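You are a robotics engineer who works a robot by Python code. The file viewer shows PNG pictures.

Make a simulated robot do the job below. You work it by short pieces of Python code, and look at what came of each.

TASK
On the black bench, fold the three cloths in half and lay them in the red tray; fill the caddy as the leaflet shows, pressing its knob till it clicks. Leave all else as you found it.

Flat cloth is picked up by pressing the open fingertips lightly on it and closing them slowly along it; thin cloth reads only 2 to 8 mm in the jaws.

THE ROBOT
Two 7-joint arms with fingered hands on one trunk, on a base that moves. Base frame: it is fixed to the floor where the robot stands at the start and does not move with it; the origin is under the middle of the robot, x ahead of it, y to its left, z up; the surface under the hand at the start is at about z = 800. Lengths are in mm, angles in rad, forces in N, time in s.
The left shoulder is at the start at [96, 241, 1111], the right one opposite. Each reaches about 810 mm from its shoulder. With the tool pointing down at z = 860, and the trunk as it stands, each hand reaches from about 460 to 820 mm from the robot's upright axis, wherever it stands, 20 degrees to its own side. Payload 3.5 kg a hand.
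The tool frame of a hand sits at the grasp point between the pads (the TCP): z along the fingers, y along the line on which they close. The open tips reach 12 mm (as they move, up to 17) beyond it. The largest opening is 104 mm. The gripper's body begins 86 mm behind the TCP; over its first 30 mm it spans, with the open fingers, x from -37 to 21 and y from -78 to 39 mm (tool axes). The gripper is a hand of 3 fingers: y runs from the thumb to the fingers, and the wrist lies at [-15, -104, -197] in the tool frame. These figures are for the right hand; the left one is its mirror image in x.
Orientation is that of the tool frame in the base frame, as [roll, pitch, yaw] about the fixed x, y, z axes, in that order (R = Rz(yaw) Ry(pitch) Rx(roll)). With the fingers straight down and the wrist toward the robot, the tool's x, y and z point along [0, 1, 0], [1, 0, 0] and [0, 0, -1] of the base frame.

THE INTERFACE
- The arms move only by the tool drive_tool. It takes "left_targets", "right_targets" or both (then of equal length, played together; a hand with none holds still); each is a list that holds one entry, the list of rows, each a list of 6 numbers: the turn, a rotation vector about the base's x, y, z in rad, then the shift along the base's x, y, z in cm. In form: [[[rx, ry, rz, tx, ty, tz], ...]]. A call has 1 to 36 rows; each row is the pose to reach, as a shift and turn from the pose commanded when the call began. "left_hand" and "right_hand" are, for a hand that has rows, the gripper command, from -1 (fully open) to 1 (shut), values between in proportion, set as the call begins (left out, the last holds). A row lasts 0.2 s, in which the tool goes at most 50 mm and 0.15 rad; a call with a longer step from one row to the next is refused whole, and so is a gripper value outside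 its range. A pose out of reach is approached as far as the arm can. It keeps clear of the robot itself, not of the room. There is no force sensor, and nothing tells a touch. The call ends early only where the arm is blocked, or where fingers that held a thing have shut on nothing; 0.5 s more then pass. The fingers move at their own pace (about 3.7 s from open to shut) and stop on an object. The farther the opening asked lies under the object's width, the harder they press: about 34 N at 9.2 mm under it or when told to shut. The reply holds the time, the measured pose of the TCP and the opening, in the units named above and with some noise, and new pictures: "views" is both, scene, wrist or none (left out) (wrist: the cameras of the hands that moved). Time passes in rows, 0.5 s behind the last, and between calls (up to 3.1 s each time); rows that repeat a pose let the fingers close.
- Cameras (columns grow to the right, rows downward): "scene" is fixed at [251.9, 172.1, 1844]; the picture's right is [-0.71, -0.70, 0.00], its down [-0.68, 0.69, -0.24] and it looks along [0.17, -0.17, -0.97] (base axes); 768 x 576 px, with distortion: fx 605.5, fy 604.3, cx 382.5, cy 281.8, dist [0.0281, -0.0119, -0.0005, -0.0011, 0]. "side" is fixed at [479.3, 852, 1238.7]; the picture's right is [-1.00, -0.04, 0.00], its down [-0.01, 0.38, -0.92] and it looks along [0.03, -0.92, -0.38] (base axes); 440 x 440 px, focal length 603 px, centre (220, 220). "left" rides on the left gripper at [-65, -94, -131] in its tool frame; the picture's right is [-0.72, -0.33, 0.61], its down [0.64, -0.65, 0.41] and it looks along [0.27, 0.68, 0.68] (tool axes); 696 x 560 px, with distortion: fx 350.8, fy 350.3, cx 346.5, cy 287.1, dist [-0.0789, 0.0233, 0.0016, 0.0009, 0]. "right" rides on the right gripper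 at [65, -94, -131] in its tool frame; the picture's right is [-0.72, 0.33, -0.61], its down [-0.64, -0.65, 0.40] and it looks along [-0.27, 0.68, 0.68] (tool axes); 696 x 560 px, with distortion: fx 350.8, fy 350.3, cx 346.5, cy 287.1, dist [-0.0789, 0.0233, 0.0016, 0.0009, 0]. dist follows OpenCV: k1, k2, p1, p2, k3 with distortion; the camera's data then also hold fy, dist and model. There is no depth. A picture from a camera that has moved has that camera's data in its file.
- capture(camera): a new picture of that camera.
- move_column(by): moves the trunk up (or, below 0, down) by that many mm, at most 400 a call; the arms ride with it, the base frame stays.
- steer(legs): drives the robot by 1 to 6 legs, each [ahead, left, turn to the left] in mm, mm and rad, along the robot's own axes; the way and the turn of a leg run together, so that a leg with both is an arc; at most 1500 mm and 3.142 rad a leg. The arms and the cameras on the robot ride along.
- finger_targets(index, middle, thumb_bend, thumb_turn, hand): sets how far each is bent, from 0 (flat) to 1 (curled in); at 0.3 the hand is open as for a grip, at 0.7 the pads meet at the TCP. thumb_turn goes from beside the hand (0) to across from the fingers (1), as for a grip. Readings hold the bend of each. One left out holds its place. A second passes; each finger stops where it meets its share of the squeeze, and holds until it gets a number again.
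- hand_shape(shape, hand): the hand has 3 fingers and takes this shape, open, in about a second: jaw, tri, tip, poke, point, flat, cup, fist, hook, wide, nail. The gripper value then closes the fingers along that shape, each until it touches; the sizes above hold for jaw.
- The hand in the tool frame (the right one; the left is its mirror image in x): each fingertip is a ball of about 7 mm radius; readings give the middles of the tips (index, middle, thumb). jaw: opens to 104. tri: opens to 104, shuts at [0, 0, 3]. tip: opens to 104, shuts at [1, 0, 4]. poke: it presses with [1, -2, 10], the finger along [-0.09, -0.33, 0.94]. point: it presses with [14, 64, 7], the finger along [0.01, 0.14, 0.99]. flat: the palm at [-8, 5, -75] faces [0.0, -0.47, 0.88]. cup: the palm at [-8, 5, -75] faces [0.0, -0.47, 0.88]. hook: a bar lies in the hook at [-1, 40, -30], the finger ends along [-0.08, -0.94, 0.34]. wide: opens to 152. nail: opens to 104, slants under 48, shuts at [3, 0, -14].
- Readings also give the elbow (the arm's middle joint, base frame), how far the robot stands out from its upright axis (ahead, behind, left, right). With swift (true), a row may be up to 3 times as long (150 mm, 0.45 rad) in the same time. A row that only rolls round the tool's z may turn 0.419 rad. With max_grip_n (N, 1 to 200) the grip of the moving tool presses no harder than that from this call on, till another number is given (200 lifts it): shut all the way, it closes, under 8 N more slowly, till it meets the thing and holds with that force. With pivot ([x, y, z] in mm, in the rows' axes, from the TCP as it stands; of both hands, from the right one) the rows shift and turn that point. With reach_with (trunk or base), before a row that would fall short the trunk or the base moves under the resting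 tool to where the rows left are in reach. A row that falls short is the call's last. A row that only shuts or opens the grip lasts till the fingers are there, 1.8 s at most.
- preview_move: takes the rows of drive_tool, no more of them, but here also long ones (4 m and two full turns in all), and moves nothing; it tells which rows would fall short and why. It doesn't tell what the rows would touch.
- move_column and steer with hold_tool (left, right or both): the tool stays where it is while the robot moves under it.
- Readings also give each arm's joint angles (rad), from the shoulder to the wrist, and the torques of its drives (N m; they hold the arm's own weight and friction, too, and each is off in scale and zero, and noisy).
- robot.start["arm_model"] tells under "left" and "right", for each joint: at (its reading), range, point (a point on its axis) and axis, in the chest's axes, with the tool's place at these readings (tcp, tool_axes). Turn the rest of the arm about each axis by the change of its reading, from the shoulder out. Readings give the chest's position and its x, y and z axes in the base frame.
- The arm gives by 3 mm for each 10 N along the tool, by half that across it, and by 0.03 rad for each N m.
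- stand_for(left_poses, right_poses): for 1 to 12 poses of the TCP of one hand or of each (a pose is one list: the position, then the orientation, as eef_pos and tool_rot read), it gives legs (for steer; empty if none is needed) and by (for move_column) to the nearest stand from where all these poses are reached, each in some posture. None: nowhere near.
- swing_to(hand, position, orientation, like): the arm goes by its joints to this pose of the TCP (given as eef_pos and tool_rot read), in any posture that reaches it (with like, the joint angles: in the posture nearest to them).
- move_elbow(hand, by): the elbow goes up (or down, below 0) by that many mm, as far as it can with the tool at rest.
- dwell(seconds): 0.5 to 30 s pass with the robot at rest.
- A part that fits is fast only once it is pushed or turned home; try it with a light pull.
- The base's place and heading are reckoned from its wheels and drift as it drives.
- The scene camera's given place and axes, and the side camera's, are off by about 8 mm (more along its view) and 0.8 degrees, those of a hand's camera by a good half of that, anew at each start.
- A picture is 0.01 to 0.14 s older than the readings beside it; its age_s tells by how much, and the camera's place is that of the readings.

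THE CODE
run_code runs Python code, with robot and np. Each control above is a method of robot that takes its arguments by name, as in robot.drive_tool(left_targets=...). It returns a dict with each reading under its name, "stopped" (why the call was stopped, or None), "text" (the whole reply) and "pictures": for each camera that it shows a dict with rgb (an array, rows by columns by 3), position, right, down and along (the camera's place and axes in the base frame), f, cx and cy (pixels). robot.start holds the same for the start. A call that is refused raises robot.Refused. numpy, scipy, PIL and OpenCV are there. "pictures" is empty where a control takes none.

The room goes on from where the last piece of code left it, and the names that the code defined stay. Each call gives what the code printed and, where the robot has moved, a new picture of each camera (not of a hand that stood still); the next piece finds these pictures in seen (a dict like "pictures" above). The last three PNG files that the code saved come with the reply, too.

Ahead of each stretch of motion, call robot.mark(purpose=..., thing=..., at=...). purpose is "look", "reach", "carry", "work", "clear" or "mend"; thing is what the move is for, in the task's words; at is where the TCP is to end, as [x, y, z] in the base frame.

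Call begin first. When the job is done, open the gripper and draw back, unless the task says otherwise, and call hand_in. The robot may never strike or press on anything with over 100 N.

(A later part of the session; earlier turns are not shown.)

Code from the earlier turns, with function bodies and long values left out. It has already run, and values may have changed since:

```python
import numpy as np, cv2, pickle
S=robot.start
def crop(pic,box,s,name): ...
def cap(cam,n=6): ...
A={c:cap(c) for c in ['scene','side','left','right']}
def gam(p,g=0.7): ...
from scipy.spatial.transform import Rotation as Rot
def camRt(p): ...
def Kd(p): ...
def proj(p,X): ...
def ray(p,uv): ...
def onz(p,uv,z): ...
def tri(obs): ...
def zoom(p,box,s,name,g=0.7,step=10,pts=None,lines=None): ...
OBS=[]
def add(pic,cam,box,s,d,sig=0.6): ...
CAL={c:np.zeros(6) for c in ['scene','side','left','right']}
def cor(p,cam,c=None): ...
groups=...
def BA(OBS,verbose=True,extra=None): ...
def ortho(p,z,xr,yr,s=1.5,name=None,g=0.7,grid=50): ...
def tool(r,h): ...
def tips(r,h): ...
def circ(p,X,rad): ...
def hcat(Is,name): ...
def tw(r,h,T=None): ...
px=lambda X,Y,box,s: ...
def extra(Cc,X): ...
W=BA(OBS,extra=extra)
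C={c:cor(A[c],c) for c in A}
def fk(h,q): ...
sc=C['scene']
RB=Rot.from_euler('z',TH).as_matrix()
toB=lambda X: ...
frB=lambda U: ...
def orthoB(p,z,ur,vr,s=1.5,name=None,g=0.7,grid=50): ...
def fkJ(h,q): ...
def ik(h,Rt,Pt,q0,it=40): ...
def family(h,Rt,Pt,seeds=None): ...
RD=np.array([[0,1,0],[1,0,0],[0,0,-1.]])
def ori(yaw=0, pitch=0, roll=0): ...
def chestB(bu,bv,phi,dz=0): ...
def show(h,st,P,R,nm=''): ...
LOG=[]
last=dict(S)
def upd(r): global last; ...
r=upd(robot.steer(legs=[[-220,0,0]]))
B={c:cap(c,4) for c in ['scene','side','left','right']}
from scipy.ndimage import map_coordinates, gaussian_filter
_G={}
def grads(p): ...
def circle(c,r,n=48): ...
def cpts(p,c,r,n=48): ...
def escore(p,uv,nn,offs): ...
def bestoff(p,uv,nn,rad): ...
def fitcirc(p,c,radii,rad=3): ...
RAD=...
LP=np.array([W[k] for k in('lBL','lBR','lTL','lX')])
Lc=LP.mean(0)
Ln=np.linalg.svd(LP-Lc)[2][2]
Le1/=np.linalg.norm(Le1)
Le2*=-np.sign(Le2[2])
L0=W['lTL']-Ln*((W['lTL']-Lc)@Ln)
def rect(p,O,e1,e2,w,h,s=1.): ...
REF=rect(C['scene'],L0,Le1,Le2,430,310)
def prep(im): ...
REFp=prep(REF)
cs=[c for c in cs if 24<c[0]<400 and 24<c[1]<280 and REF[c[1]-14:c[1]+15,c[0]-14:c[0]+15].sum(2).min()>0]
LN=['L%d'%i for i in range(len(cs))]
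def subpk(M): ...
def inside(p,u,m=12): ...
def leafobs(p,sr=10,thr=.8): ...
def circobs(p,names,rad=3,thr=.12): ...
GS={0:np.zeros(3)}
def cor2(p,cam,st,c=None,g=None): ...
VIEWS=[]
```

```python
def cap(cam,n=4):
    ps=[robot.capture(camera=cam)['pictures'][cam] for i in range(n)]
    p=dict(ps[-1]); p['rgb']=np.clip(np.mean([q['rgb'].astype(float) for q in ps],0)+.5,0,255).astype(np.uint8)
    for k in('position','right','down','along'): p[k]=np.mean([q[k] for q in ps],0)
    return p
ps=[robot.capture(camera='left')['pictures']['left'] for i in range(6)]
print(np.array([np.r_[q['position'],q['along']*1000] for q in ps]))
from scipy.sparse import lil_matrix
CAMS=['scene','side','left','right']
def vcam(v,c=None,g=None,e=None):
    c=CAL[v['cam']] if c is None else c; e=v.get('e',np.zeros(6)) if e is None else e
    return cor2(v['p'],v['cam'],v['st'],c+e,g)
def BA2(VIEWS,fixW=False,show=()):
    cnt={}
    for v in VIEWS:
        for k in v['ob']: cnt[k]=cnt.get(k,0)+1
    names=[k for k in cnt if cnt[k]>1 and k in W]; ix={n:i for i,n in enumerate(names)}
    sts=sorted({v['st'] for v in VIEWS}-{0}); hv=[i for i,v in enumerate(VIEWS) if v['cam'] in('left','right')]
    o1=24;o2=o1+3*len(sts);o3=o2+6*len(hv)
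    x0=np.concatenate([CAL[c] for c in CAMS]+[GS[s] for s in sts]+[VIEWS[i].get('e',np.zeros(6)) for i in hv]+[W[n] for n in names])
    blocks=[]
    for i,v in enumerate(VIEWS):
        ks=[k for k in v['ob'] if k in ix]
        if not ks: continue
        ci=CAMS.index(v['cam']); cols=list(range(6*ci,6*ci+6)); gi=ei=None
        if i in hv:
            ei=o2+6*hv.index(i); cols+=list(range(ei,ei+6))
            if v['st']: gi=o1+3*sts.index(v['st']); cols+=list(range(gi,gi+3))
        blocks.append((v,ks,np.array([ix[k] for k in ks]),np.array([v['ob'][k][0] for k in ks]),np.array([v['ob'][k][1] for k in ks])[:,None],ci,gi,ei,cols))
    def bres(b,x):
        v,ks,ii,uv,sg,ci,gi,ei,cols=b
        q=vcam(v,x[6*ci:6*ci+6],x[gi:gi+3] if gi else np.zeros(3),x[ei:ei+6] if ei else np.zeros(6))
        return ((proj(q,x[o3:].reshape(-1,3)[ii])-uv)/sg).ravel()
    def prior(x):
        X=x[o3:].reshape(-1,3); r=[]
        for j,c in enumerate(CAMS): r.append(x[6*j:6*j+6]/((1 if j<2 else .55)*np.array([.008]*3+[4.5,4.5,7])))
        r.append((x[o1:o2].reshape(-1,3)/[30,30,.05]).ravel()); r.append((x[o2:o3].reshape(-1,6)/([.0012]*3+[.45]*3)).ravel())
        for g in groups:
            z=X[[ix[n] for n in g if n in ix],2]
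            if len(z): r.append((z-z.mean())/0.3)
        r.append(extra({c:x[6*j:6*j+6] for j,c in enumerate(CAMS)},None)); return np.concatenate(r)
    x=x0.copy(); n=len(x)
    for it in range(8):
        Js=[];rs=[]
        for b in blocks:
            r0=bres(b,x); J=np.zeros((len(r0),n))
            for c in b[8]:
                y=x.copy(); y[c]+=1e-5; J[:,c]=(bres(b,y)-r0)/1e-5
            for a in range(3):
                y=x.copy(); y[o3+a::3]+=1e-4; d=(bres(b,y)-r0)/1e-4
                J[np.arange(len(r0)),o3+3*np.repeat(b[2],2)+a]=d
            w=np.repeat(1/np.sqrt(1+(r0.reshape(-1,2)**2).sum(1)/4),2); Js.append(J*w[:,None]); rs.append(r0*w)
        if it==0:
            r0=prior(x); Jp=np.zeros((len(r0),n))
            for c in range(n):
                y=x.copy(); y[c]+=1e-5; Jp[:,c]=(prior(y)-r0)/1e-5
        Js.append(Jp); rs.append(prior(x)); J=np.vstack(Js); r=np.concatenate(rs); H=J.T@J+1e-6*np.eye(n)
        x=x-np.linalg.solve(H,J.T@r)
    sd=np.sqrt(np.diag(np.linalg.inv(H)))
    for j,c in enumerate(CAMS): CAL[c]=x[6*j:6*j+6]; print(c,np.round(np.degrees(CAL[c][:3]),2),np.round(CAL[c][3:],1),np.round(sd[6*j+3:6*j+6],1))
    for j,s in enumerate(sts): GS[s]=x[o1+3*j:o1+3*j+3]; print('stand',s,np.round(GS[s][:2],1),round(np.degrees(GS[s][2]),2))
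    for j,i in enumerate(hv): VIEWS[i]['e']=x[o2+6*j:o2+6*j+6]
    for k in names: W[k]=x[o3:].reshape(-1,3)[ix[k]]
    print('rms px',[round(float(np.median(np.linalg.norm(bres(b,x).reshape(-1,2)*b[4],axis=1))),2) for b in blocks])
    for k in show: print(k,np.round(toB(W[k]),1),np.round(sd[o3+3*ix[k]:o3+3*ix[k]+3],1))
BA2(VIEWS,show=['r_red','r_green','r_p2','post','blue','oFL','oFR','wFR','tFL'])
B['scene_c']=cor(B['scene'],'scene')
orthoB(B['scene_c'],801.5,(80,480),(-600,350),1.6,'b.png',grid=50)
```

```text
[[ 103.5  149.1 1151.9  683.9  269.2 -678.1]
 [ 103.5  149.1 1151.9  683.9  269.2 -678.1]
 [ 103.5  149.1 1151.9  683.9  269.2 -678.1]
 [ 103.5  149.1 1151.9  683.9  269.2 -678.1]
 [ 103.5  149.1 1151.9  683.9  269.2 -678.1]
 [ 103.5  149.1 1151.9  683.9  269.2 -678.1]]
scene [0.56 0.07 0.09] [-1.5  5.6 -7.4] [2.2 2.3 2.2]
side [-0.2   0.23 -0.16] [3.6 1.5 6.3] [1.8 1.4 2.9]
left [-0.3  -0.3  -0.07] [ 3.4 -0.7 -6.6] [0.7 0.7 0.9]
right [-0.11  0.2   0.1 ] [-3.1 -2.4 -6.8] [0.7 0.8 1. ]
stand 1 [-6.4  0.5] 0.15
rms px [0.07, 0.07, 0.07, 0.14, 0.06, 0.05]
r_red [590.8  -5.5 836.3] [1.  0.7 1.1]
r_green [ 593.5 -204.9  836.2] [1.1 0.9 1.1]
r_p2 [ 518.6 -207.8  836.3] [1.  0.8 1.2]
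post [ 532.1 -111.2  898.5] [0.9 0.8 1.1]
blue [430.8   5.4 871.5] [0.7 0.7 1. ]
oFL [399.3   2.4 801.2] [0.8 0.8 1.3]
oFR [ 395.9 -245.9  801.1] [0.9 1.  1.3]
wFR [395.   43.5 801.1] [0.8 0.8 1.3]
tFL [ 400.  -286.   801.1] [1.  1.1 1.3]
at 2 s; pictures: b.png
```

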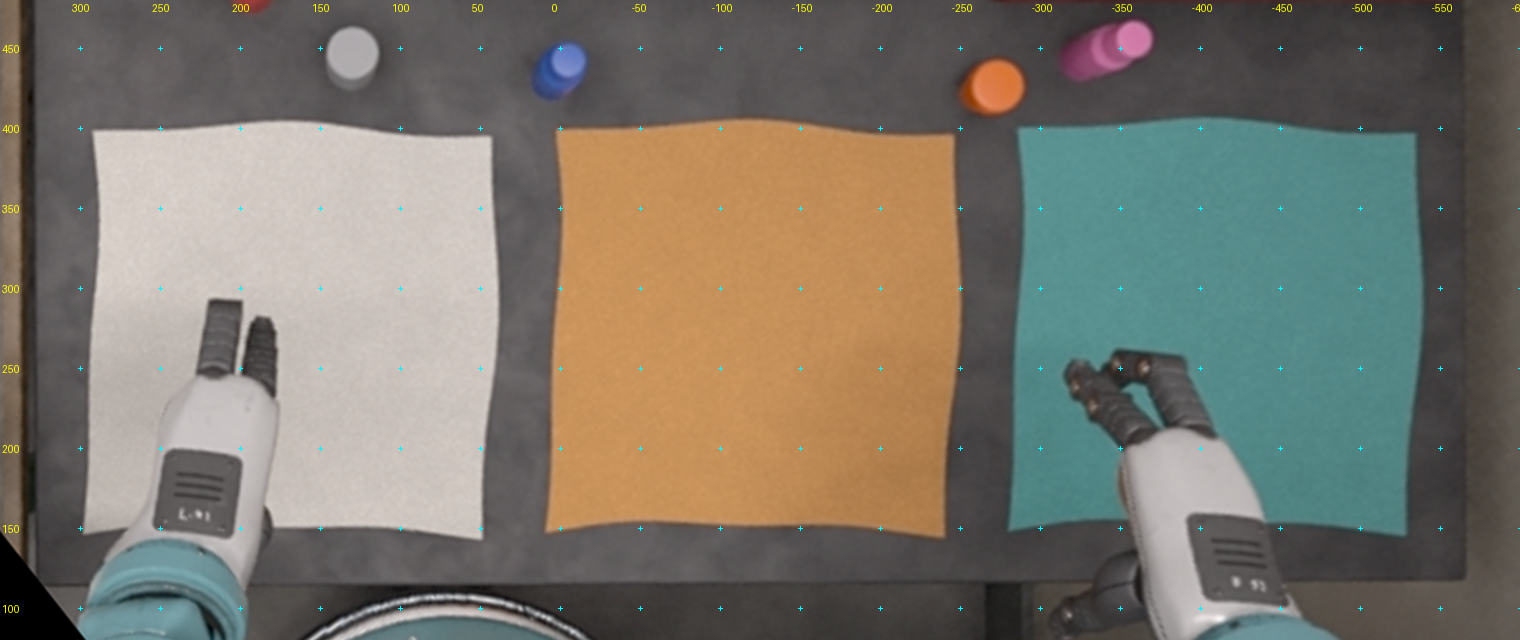

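```python
X,e=tri([(sc,(159.5,413)),(C['side'] if False else cor(A['side'],'side'),px(835,1358,(30,140),5))]); print('white tray corner',toB(X),e)
print([np.round(toB(onz(cor(B['scene'],'scene'),u,X[2]))) for u in [(159.5,413),(48,543),(355,574)]])
ST=1
def Gm(): g=GS[ST]; return RB.T@Rot.from_euler('z',g[2]).as_matrix(),RB.T@np.array([g[0],g[1],0])
def meas(h,r=None):
    R,t=tool(r or last,h); Gr,gt=Gm(); return Gr@t+gt,Gr@R
def repB(X): Gr,gt=Gm(); return Gr@np.array(X,float)+gt
def Brep(U): Gr,gt=Gm(); return Gr.T@(np.array(U,float)-gt)
def chest():
    Gr,gt=Gm(); U,_,Vt=np.linalg.svd(np.array(last['chest axes']).T); return Gr@U@Vt,repB(last['chest position'])
def ypr(R):
    a=Rot.from_matrix(R@RD.T).as_euler('ZYX',degrees=True); return np.array([a[0],-a[1],-a[2]])
CMD={}
def sync(h): CMD[h]=meas(h)
def plan(wps,start,win=0.4,hold=0):
    # wps: list of (dict hand->(P,R), speed mm/s [,min time]); returns poses per 0.2 s row
    hs=sorted({h for w in wps for h in w[0]}); cur={h:start[h] for h in hs}; ts=[0]
    val={h:[np.zeros(6)] for h in hs}
    for w in wps:
        T=w[2] if len(w)>2 else 0.02
        for h in hs:
            P,R=w[0].get(h,cur[h]); P=np.array(P,float); R=cur[h][1] if R is None else R
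            T=max(T,np.linalg.norm(P-cur[h][0])/w[1],Rot.from_matrix(R@cur[h][1].T).magnitude()/0.6)
            cur[h]=(P,R); val[h].append(np.r_[Rot.from_matrix(R@start[h][1].T).as_rotvec(),P-start[h][0]])
        ts.append(ts[-1]+T)
    n=max(1,int(np.ceil((ts[-1]+win)/0.2-1e-6))); tt=np.arange(1,n+1)*(ts[-1]+win)/n; out={}
    sub=np.linspace(-win,0,21)
    for h in hs:
        V=np.array(val[h]); rows=np.array([[np.interp(t+sub,ts,V[:,k]).mean() for k in range(6)] for t in tt])
        out[h]=np.vstack([rows]+[rows[-1:]]*hold)
    return out,cur
def torows(V):
    Gr,gt=Gm(); return [np.c_[V[:,:3]@Gr,V[:,3:]@Gr/10].tolist()]
def simul(h,V,start,q=None):
    Rc,tc=chest(); q=np.array(last[h+'_joint angles']) if q is None else q; out=[]
    for v in V:
        R=Rot.from_rotvec(v[:3]).as_matrix()@start[1]; P=start[0]+v[3:]
        q,e=ik(h,Rc.T@R,Rc.T@(P-tc),q); pts=fkJ(h,q)[2]@Rc.T+tc; out.append((q,e,pts[3],pts[5]))
    return out
def state(hs=('left','right')):
    for h in hs:
        P,R=meas(h); s='%s P%s ypr%s w%.1f elbow%s q%s tq%s'%(h,np.round(P,1),np.round(ypr(R),1),last[h+'_grip_width'],np.round(repB(last[h+'_elbow'])),np.round(last[h+'_joint angles'],2),np.round(last[h+'_joint torques'],1))
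        if h in CMD: s+=' err%s'%np.round(P-CMD[h][0],1)
        print(s); print('   tips',last[h+'_fingertips'],last[h+'_bend'])
def go(wps,grip=None,base='meas',dry=False,win=0.4,hold=0,quiet=False,**kw):
    hs=sorted({h for w in wps for h in w[0]}); start={h:(meas(h) if base=='meas' or h not in CMD else CMD[h]) for h in hs}
    V,end=plan(wps,start,win,hold); args={h+'_targets':torows(V[h]) for h in hs}
    if dry:
        print('rows',len(V[hs[0]]),robot.preview_move(**args)['text'].split('fingertips')[0][:600])
        for h in hs:
            o=simul(h,V[h],start[h]); print(h,'max ik err %.1f'%max(x[1] for x in o),'elbow',[np.round(x[2]).astype(int).tolist() for x in o[::max(1,len(o)//4)]+o[-1:]],'q',np.round(o[-1][0],2))
        return
    for h,g in (grip or {}).items(): args[h+'_hand']=float(g)
    r=upd(robot.drive_tool(**args,**kw))
    for h in hs: CMD[h]=end[h]
    if r['stopped']: print('STOPPED',r['stopped'])
    if not quiet: print('t',r['time_s']); state(hs)
    return r
gv=lambda w:1-2*w/104.
def mark(p,t,U): robot.mark(purpose=p,thing=t,at=np.round(Brep(U),1).tolist())
state()
wp=[({'left':((274,265,870),ori()),'right':((271,77,870),ori())},200),({'left':((274,265,835),ori()),'right':((271,77,835),ori())},100)]
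go(wp,dry=True)
```

```text
white tray corner [556.67 351.08 867.81] [array([-0.5, -0.6]), array([1.3, 0.4])]
[array([556., 351., 868.]), array([555., 592., 868.]), array([166., 343., 868.])]
left P[ 212.3  192.3 1021.6] ypr[-6.2  0.1 -0. ] w103.6 elbow[ 122.  456. 1070.] q[ 1.47  0.9  -0.69  2.5   1.26 -2.01  1.27] tq[ 9.2  0.5  5.2 -1.3 -0.6  0.4  0.2]
   tips [[-5.9, 58.4, 2.9], [11.1, 59.1, 4.6], [-0.2, -59.1, 2.5]] [0.3, 0.3, 0.3, 0.97]
right P[ 189.5 -211.6 1053.2] ypr[-6.2 -0.  -0. ] w103.6 elbow[  19. -471. 1159.] q[ 1.96  0.93 -1.18  2.37  1.39 -1.77  1.36] tq[ 8.7 -0.7  4.  -3.7 -0.4 -0.1  0.2]
   tips [[6.0, 58.1, 3.1], [-11.1, 59.7, 3.3], [0.1, -58.4, 1.8]] [0.3, 0.3, 0.3, 0.97]
rows 13 every row is in reach
left 
left max ik err 0.0 elbow [[119, 459, 1067], [82, 487, 1048], [48, 507, 1039], [26, 517, 1034], [20, 517, 1023], [20, 517, 1023]] q [ 0.86  1.22 -0.86  2.33  0.66 -1.35  1.15]
right max ik err 0.0 elbow [[26, -467, 1158], [95, -400, 1142], [139, -313, 1113], [150, -228, 1081], [148, -216, 1061], [148, -216, 1061]] q [ 1.62 -0.04 -1.68  1.65  0.76 -1.52  1.65]
at 2 s; pictures: scene, side
```

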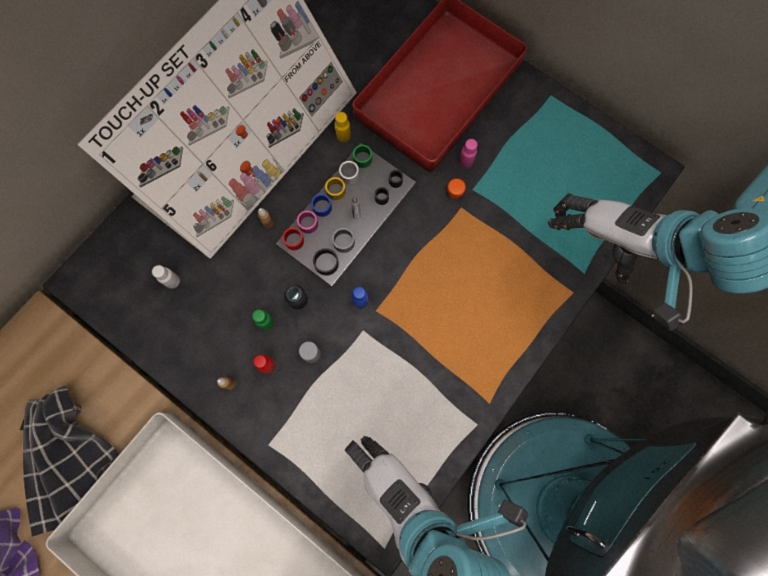

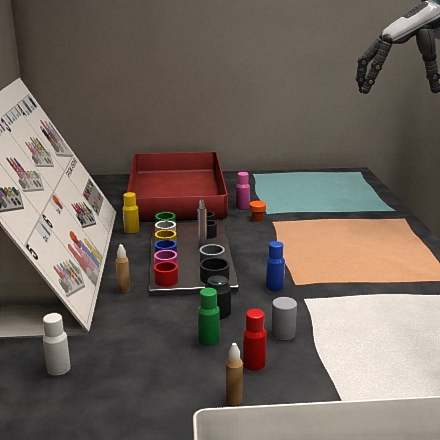

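```python
mark('reach','white cloth',(274,265,815))
wp=[({'left':((274,265,870),ori()),'right':((271,77,870),ori())},200),({'left':((274,265,826),ori()),'right':((271,77,826),ori())},100)]
r=go(wp,grip={'left':gv(54),'right':gv(54)})
print(r['stands out'],r['chest position'])
```

```text
t 5.1
left P[273.6 264.9 825.7] ypr[-0.2 -0.2  0.1] w53.9 elbow[  23.  519. 1036.] q[ 0.98  1.24 -1.03  2.32  0.65 -1.29  1.2 ] tq[ 7.5  3.8  6.6  1.5 -0.5  0.4  0.1] err[-0.4 -0.1 -0.3]
   tips [[-6.5, 34.2, 3.9], [10.8, 34.2, 3.3], [0.3, -35.3, 3.2]] [0.49, 0.49, 0.5, 1.0]
right P[270.4  77.  825.5] ypr[-0.2  0.1 -0. ] w53.9 elbow[ 141. -216. 1036.] q[ 1.53 -0.04 -1.62  1.64  0.67 -1.56  1.6 ] tq[12.4 -0.7  4.9  0.8 -0.4 -0.4  0.2] err[-0.6  0.  -0.5]
   tips [[5.6, 33.4, 3.9], [-11.2, 34.1, 4.4], [0.1, -35.6, 3.1]] [0.49, 0.49, 0.49, 1.0]
[550.0, 240.0, 590.0, 300.0] [-139.6, -0.7, 1116.4]
at 5 s; pictures: scene, right, left, side
```

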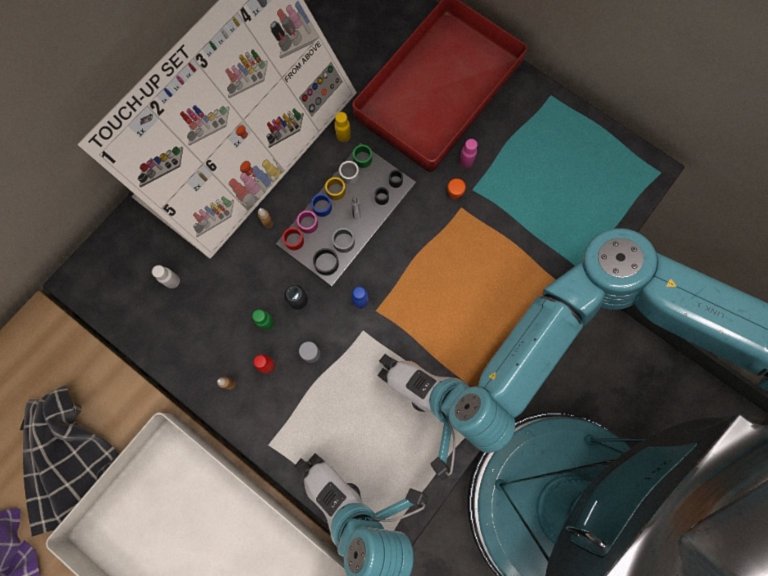

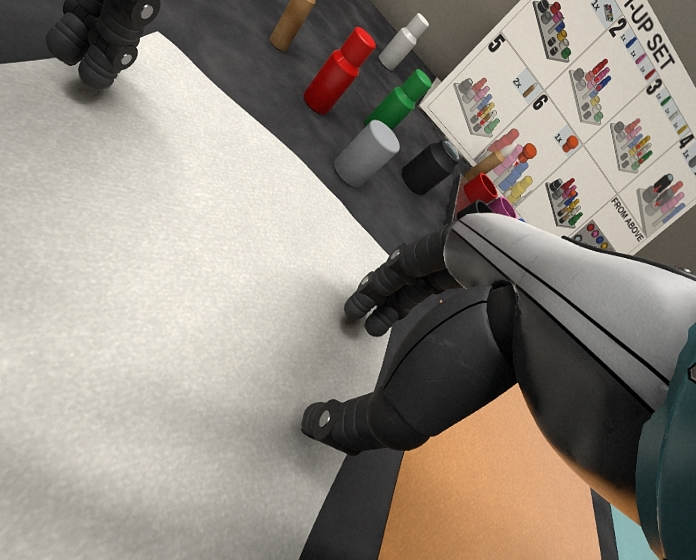

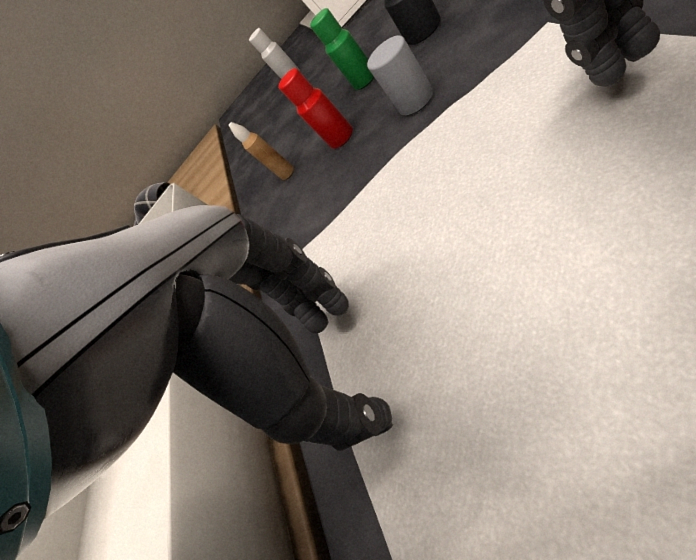

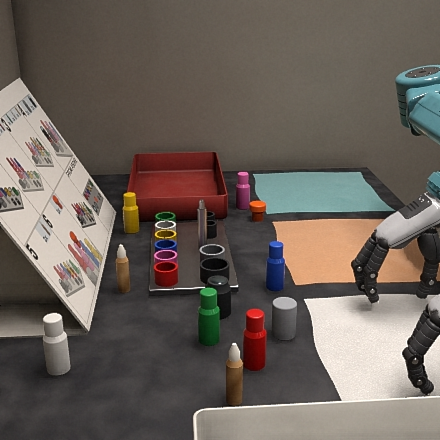

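```python
def addview(c,names,rad=3,p=None,leaf=True,extra_ob=None,show=True):
    p=p or cap(c,4); q=cor2(p,c,ST); ob=leafobs(q) if leaf else {}; ob2=circobs(q,names,rad)
    if show: print(c,len(ob),np.round(np.mean([ob[k]-proj(q,W[k])[0] for k in ob],0),1) if ob else '',{k:np.round(v-proj(q,W[k])[0],1).tolist() for k,v in ob2.items()})
    v=dict(p=p,cam=c,st=ST,ob={k:(u,.3) for k,u in {**ob,**ob2,**(extra_ob or {})}.items()}); VIEWS.append(v); return v
addview('left',['red','white','green','grey']); addview('right',['red','white','green','grey'])
BA2(VIEWS,show=['r_red','r_green','r_p2','post','blue','oFL','oFR','wFR','tFL'])
state()
```

```text
left 0  {'red': [0.5, 0.9], 'white': [0.2, 0.6], 'grey': [0.0, 0.5]}
right 36 [-1.1  0.4] {'red': [-0.5, 1.2], 'green': [-0.8, 0.6], 'grey': [-0.4, 0.3]}
scene [0.52 0.07 0.09] [-1.4  6.3 -8.3] [2.  2.1 1.6]
side [-0.19  0.23 -0.15] [3.4 1.6 5. ] [1.7 1.3 2.2]
left [-0.3  -0.3  -0.06] [ 3.3 -0.7 -6.7] [0.7 0.6 0.8]
right [-0.09  0.14  0.1 ] [-3.2 -2.6 -7.1] [0.6 0.6 0.8]
stand 1 [-6.7  0.6] 0.14
rms px [0.07, 0.07, 0.07, 0.12, 0.05, 0.05, 0.03, 0.04]
r_red [591.1  -5.6 835.8] [0.8 0.7 0.9]
r_green [ 593.9 -205.3  835.7] [0.9 0.8 0.9]
r_p2 [ 518.8 -208.1  835.9] [0.9 0.8 1. ]
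post [ 532.3 -111.4  898.1] [0.8 0.7 1. ]
blue [430.9   5.3 871. ] [0.7 0.7 0.8]
oFL [399.3   2.4 800.7] [0.8 0.8 1.1]
oFR [ 395.9 -246.3  800.6] [0.9 0.9 1.1]
wFR [395.   43.5 800.6] [0.8 0.8 1.1]
tFL [ 400.  -286.5  800.6] [0.9 1.  1.1]
left P[273.3 265.  825.7] ypr[-0.2 -0.2  0.1] w53.9 elbow[  23.  519. 1036.] q[ 0.98  1.24 -1.03  2.32  0.65 -1.29  1.2 ] tq[ 7.5  3.8  6.6  1.5 -0.5  0.4  0.1] err[-0.7  0.  -0.3]
   tips [[-6.5, 34.2, 3.9], [10.8, 34.2, 3.3], [0.3, -35.3, 3.2]] [0.49, 0.49, 0.5, 1.0]
right P[270.1  77.1 825.5] ypr[-0.2  0.1 -0. ] w53.9 elbow[ 141. -216. 1036.] q[ 1.53 -0.04 -1.62  1.64  0.67 -1.56  1.6 ] tq[12.4 -0.7  4.9  0.8 -0.4 -0.4  0.2] err[-0.9  0.1 -0.5]
   tips [[5.6, 33.4, 3.9], [-11.2, 34.1, 4.4], [0.1, -35.6, 3.1]] [0.49, 0.49, 0.49, 1.0]
at 5 s; pictures: none, as the robot has not moved
```

```python
mark('reach','white cloth',(274,265,811))
r=go([({'left':((274.3,265,811),ori()),'right':((271.3,77,811),ori())},30)])
```

```text
t 6.3
left P[274.7 265.5 812.5] ypr[ 0.3  0.3 -0.3] w53.9 elbow[  24.  517. 1029.] q[ 0.95  1.23 -1.05  2.3   0.59 -1.28  1.22] tq[ 7.2  3.   5.3  1.7 -0.2  0.4  0.2] err[0.4 0.5 1.5]
   tips [[-6.5, 34.2, 3.9], [10.8, 34.2, 3.3], [0.3, -35.3, 3.2]] [0.49, 0.49, 0.49, 1.0]
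right P[271.3  77.  812.4] ypr[0.3 0.2 0. ] w54.1 elbow[ 135. -216. 1017.] q[ 1.46 -0.04 -1.6   1.63  0.6  -1.56  1.55] tq[11.2 -0.7  4.8  0.3 -0.3 -0.4  0.1] err[0.  0.  1.4]
   tips [[5.6, 33.4, 3.9], [-11.2, 34.1, 4.4], [0.1, -35.6, 3.1]] [0.49, 0.49, 0.49, 1.0]
at 6 s; pictures: scene, right, left, side
```

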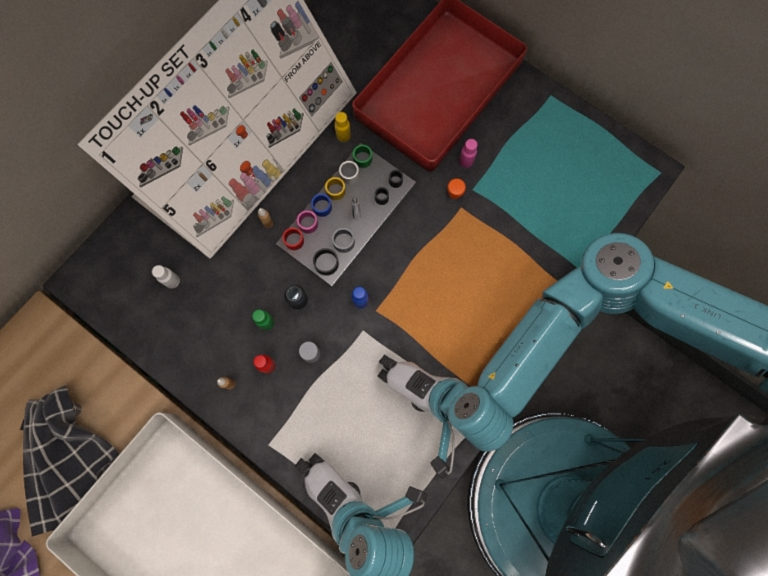

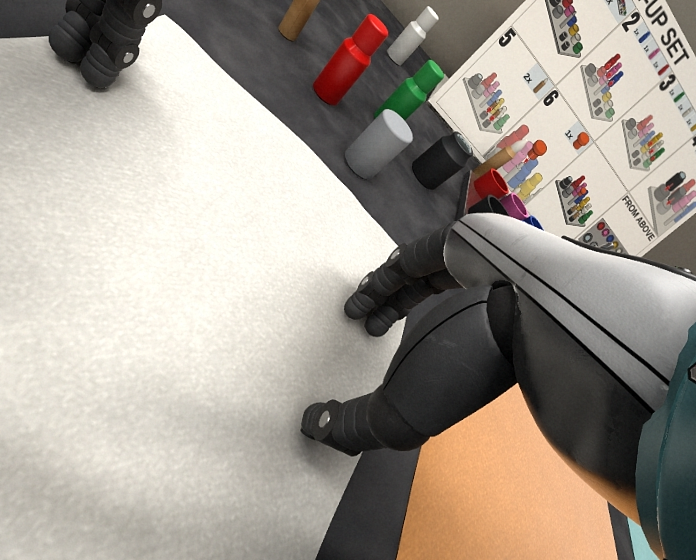

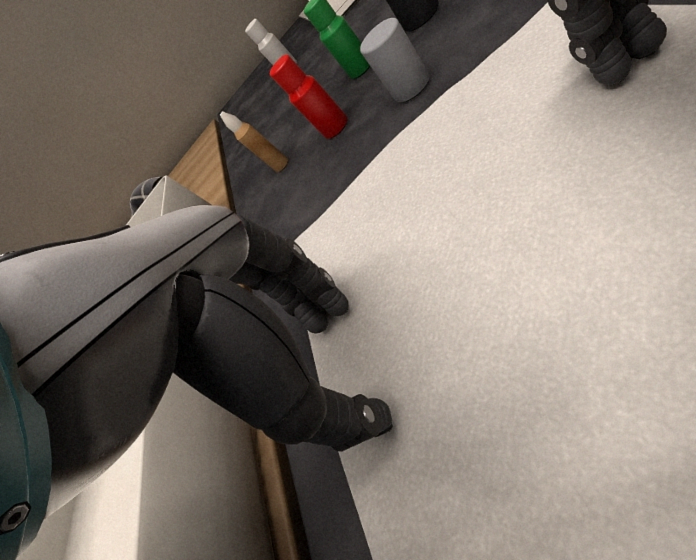

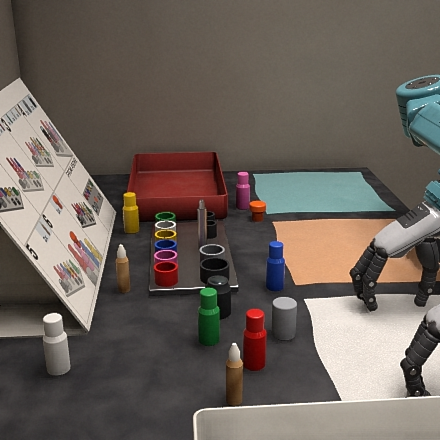

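```python
mark('work','white cloth',(274,265,811))
r=go([({'left':((274.3,265,810.3),ori()),'right':((271.3,77,810.3),ori())},30,0.4)],base='cmd',grip={'left':gv(28),'right':gv(28)},hold=2)
def planview(name='a.png',z=801.5,ur=(80,480),vr=(-600,350),s=1.6,grid=50):
    p=cor(cap('scene',2),'scene'); orthoB(p,z,ur,vr,s,name,grid=grid); return p
p=planview(ur=(100,440),vr=(0,340),s=3,grid=25)
```

```text
STOPPED stopped in row 3 (right hand): the held thing left the tool; the commanded pose is now the measured one
t 8.3
left P[274.6 264.9 812.2] ypr[ 0.3  0.2 -0.2] w26.1 elbow[  24.  517. 1029.] q[ 0.95  1.23 -1.05  2.3   0.59 -1.28  1.22] tq[ 7.6  4.2  6.   1.7 -0.2  0.2  0.1] err[ 0.3 -0.1  1.9]
   tips [[-6.0, 20.7, 3.7], [11.2, 23.5, 2.7], [0.2, -20.1, 2.4]] [0.6, 0.58, 0.62, 1.0]
right P[272.2  76.8 812.9] ypr[ 0.2 -0.  -0.1] w28.3 elbow[ 135. -216. 1017.] q[ 1.46 -0.04 -1.59  1.62  0.61 -1.56  1.55] tq[11.2 -1.7  4.8  1.1 -0.2 -0.3  0.1] err[ 0.9 -0.2  2.6]
   tips [[6.3, 21.1, 4.2], [-10.9, 21.8, 4.1], [0.3, -24.5, 3.1]] [0.59, 0.59, 0.59, 1.0]
at 8 s; pictures: scene, right, left, side, a.png
```

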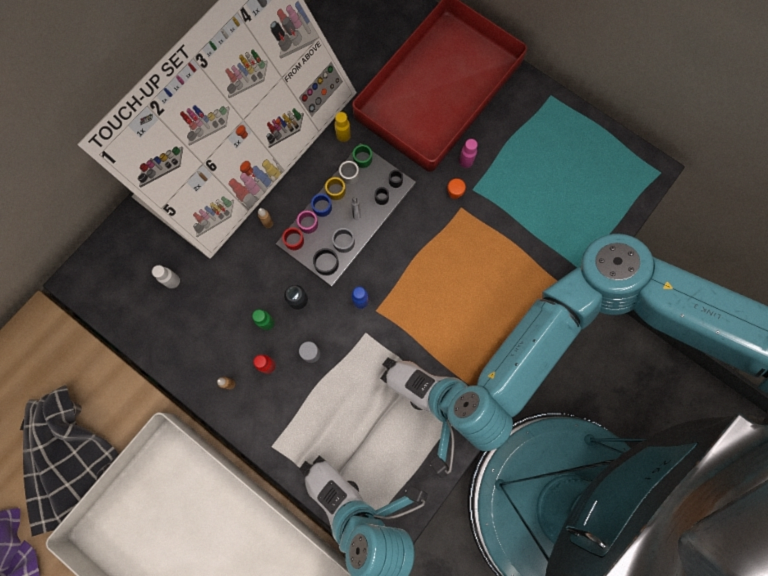

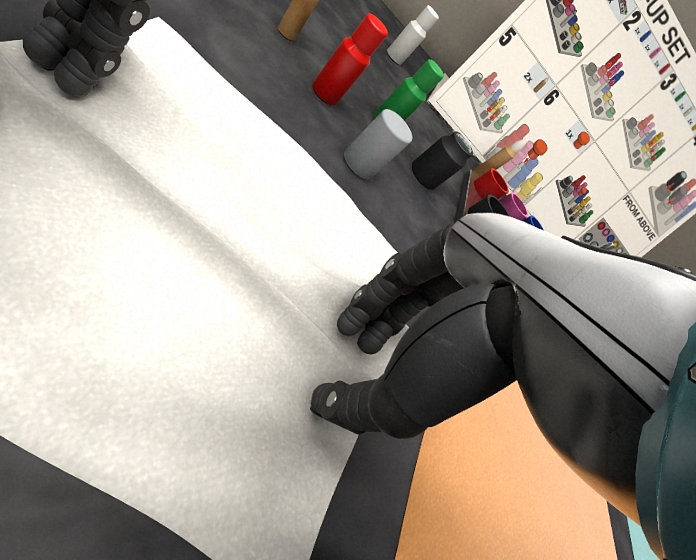

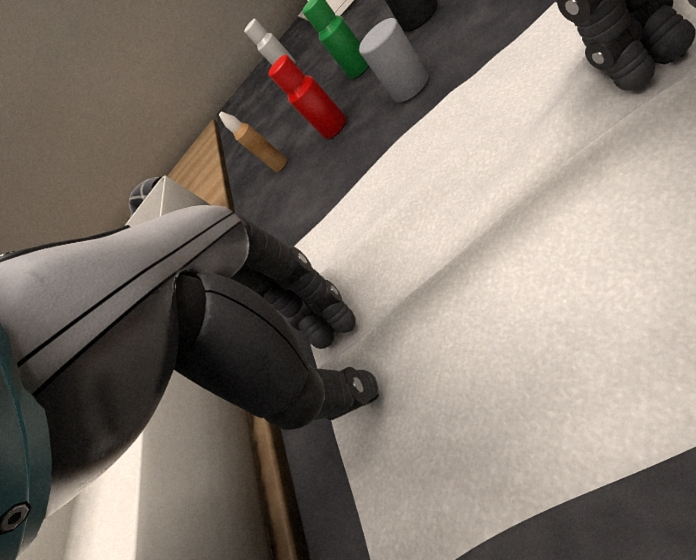

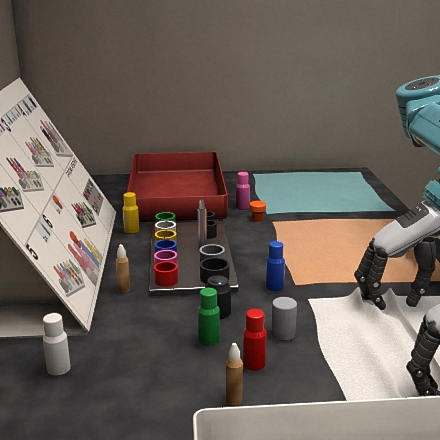

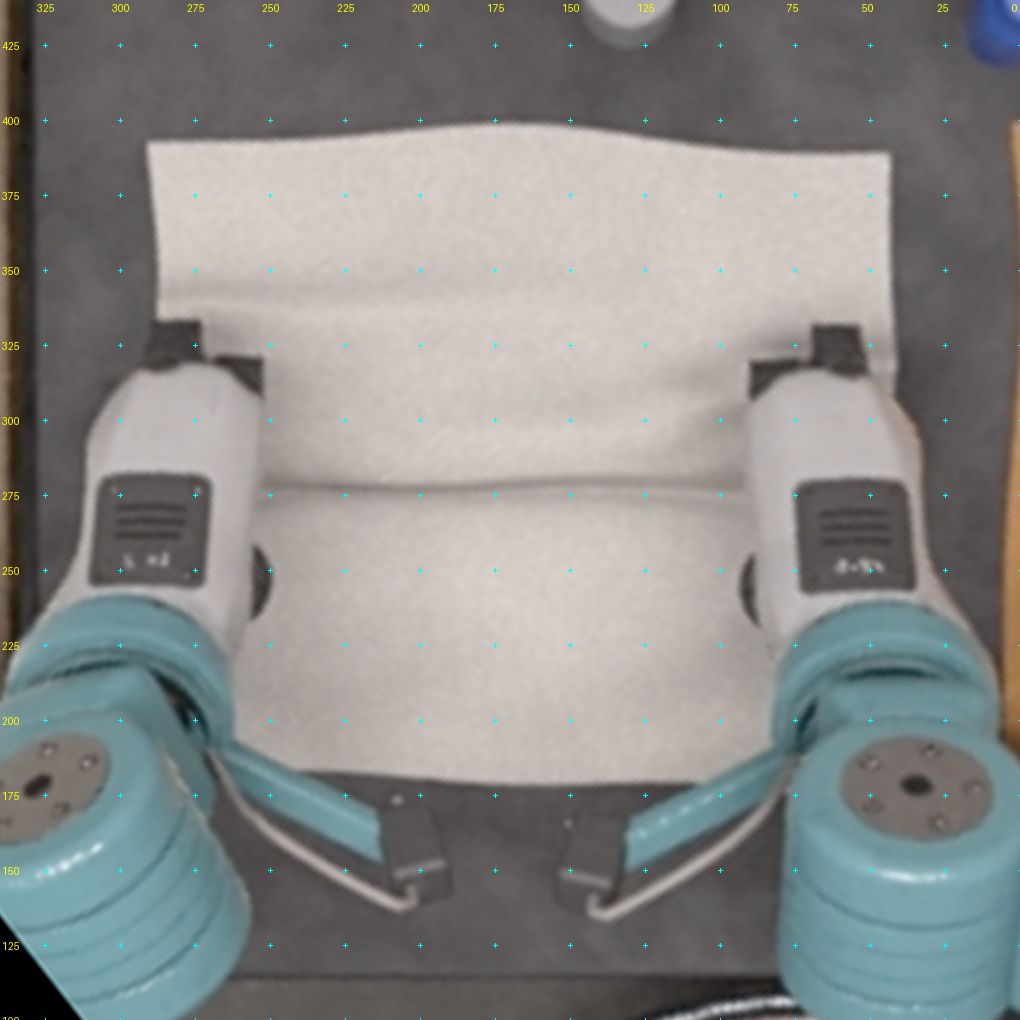

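```python
print(r['text'])
V={c:cap(c,4) for c in CAMS}
zoom(V['side'],(290,230,440,410),7,'a.png',g=1,step=0)
def enh(p,lo=120,hi=255):
    return np.clip((p['rgb'].astype(float)-lo)/(hi-lo)*255,0,255).astype(np.uint8)
crop(enh(V['left'],90,240),(240,0,696,560),2.4,'b.png')
crop(enh(V['right'],100,255),(0,0,456,560),2.4,'c.png')
```

```text
time_s: 8.3
left_eef_pos: [250.8, 292.6, 812.2]
left_tool_rot: [3.138, -0.004, 1.686]
left_grip_width: 26.1
left_shape: jaw
left_bend: [0.6, 0.58, 0.62, 1.0]
left_fingertips: [[-6.0, 20.7, 3.7], [11.2, 23.5, 2.7], [0.2, -20.1, 2.4]]
left_joint angles: [0.948, 1.229, -1.047, 2.304, 0.59, -1.281, 1.223]
left_joint torques: [7.59, 4.25, 6.02, 1.74, -0.24, 0.23, 0.09]
left_elbow: [-26.0, 516.0, 1029.0]
right_eef_pos: [268.9, 105.4, 812.9]
right_tool_rot: [3.142, -0.002, 1.684]
right_grip_width: 28.3
right_shape: jaw
right_bend: [0.59, 0.59, 0.59, 1.0]
right_fingertips: [[6.3, 21.1, 4.2], [-10.9, 21.8, 4.1], [0.3, -24.5, 3.1]]
right_joint angles: [1.464, -0.037, -1.592, 1.623, 0.606, -1.564, 1.548]
right_joint torques: [11.21, -1.67, 4.82, 1.12, -0.23, -0.26, 0.12]
right_elbow: [165.0, -201.0, 1017.0]
left joints allow a turn about the tool's z of: [4.014, -1.745]
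right joints allow a turn about the tool's z of: [0.873, -2.443]
trunk travel left (down, up): [-210.0, 544.0]
robot x, y, heading: [-213.9, -3.0, 0.005]
stands out: [540.0, 240.0, 590.0, 300.0]
chest position: [-139.5, -0.9, 1115.9]
chest axes: [[0.9775, 0.0009, -0.2108], [-0.0009, 1.0, 0.0001], [0.2108, 0.0001, 0.9775]]
stopped in row 3 (right hand): the held thing left the tool; the commanded pose is now the measured one
at 9 s; pictures: a.png, b.png, c.png
```

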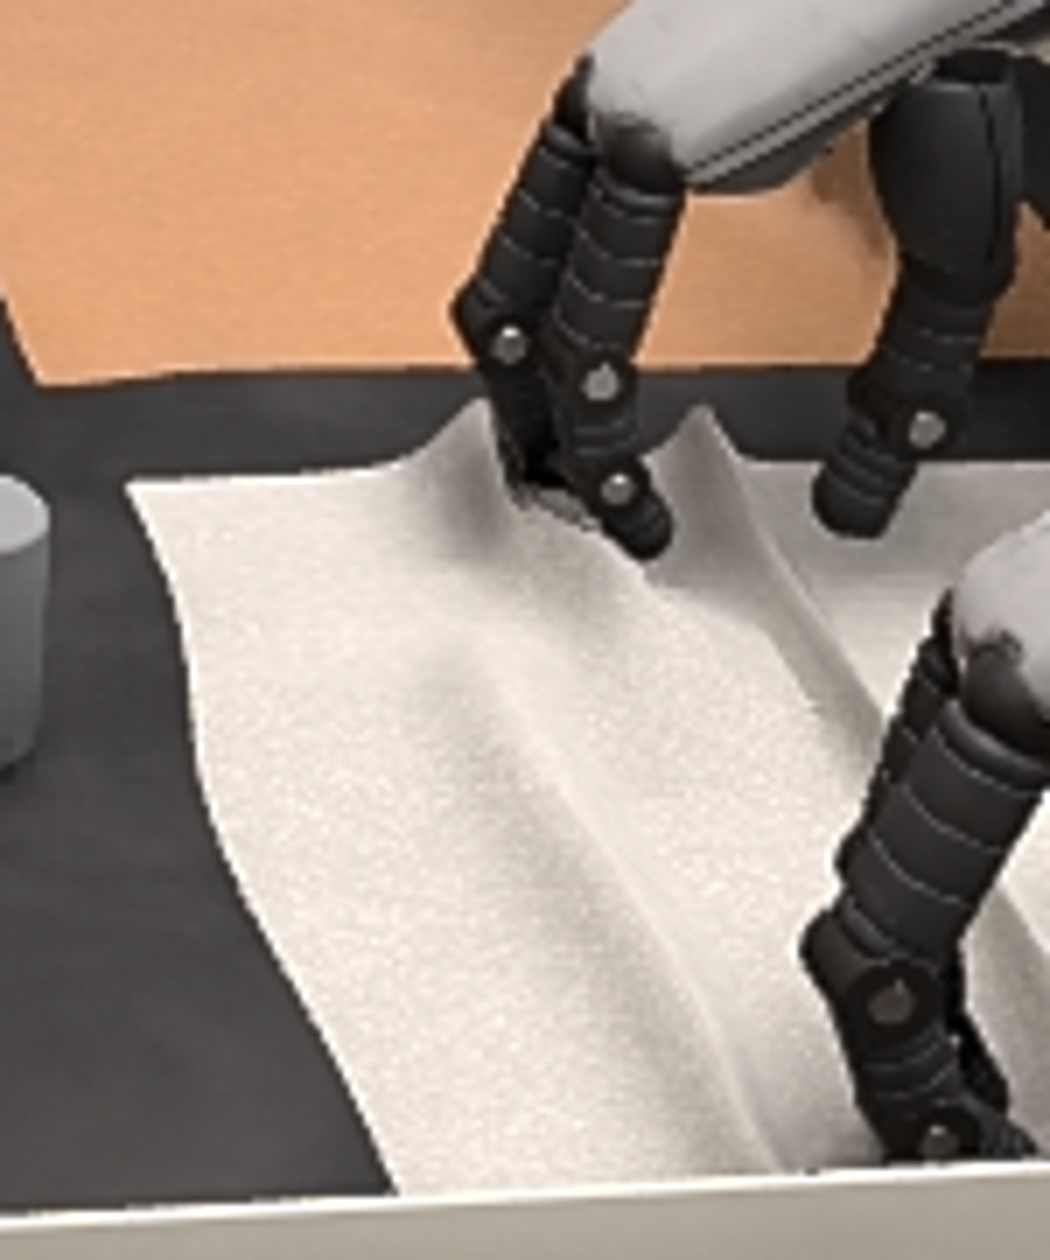

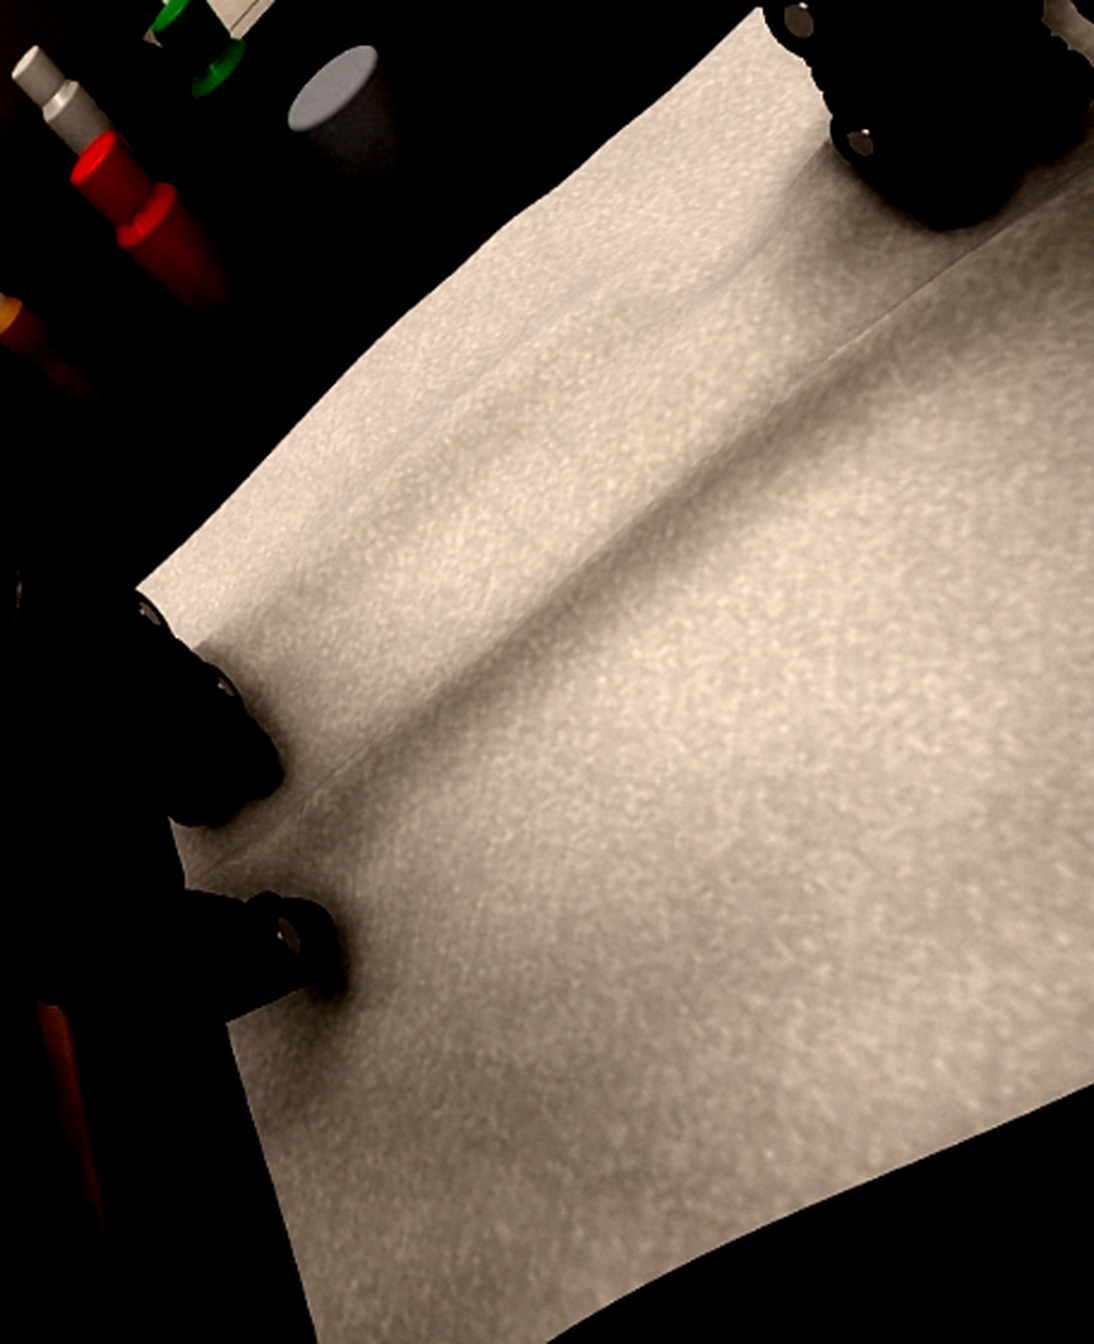

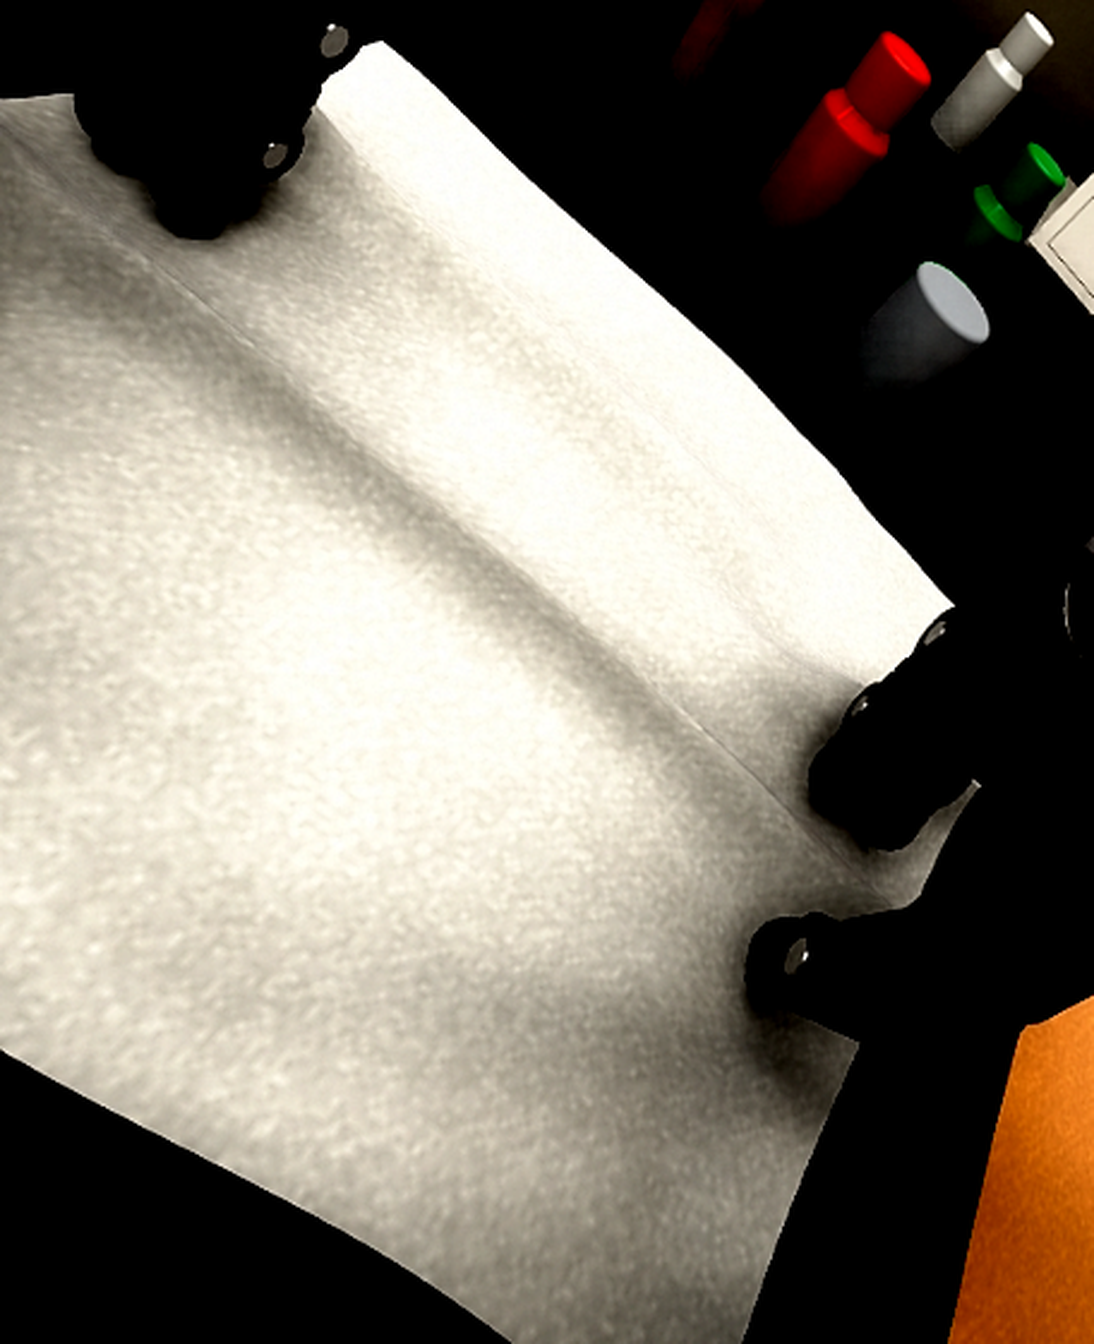

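```python
def rectB(p,z,ur,vr,s=2):
    return rect(p,frB([ur[1],vr[1],z]),frB([0,-1,0]),frB([-1,0,0]),int((vr[1]-vr[0])*s),int((ur[1]-ur[0])*s),s)
def hp(im,a=0.8,b=4):
    f=im.astype(np.float32).mean(2); return cv2.GaussianBlur(f,(0,0),a)-cv2.GaussianBlur(f,(0,0),b)
for c,vw in (('left',VIEWS[-2]),('right',VIEWS[-1])):
    ur,vr=(130,420),(20,320)
    I0=hp(rectB(vcam(vw),801,ur,vr)); I1=hp(rectB(cor2(V[c],c,ST),801,ur,vr))
    for v_ in ((230,200,150) if c=='left' else (110,140,190)):
        s=''
        for u_ in range(190,350,10):
            j=int((ur[1]-u_)*2); i=int((vr[1]-v_)*2); T=I1[j-10:j+11,i-24:i+25]
            if T.std()<1e-3: continue
            j0=max(0,j-70); Sg=I0[j0:j+100,i-24-40:i+25+40]
            M=cv2.matchTemplate(Sg,T,cv2.TM_CCOEFF_NORMED); o,sc_=subpk(M)
            if sc_>.55: s+=' %d:(%.0f,%.0f)'%(u_,(j0+o[1]+10-j)/2,(o[0]-40)/2)
        print(c,v_,s)
sd=cor(V['side'],'side')
def onv(p,uv,v):
    t,d=ray(p,uv); t=toB(t); d=toB(d); return t+d*((v-t[1])/d[:,1])[:,None]
print(np.round(onv(sd,[px(X,Y,(290,230),7) for X,Y in [(126,483),(390,466),(482,400),(702,403),(750,462),(1040,462)]],42)))
```

```text
left 230  190:(41,-2) 210:(27,-1) 220:(27,-1) 230:(27,-1) 240:(26,-1) 250:(26,-0) 260:(26,-0) 300:(6,0) 310:(6,-0) 320:(6,-0)
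left 200  200:(27,-1) 210:(27,-1) 220:(27,-1) 230:(27,-1) 240:(26,-1) 250:(26,-1) 260:(26,-0) 270:(27,0) 280:(28,1) 300:(4,0) 310:(4,0) 320:(4,-0)
left 150  190:(12,15) 200:(18,11) 210:(22,17) 220:(-7,12) 250:(25,-0) 260:(26,-0) 270:(26,-0) 330:(4,-1)
right 110  210:(28,1) 220:(28,1) 230:(27,0) 240:(26,-0) 250:(26,-0) 260:(26,-0) 270:(27,-0)
right 140  200:(28,1) 210:(27,0) 220:(27,0) 230:(26,-0) 240:(26,-0) 250:(26,-0) 260:(26,-0) 270:(27,-0) 280:(28,-0) 330:(4,-0)
right 190  190:(21,-2) 200:(23,-18) 210:(36,-18) 250:(26,-1) 260:(27,-0) 270:(27,1) 300:(4,0) 310:(4,0) 320:(4,-0)
[[388.  42. 799.]
 [333.  42. 801.]
 [315.  42. 815.]
 [268.  42. 813.]
 [257.  42. 798.]
 [194.  42. 795.]]
at 9 s; pictures: none, as the robot has not moved
```

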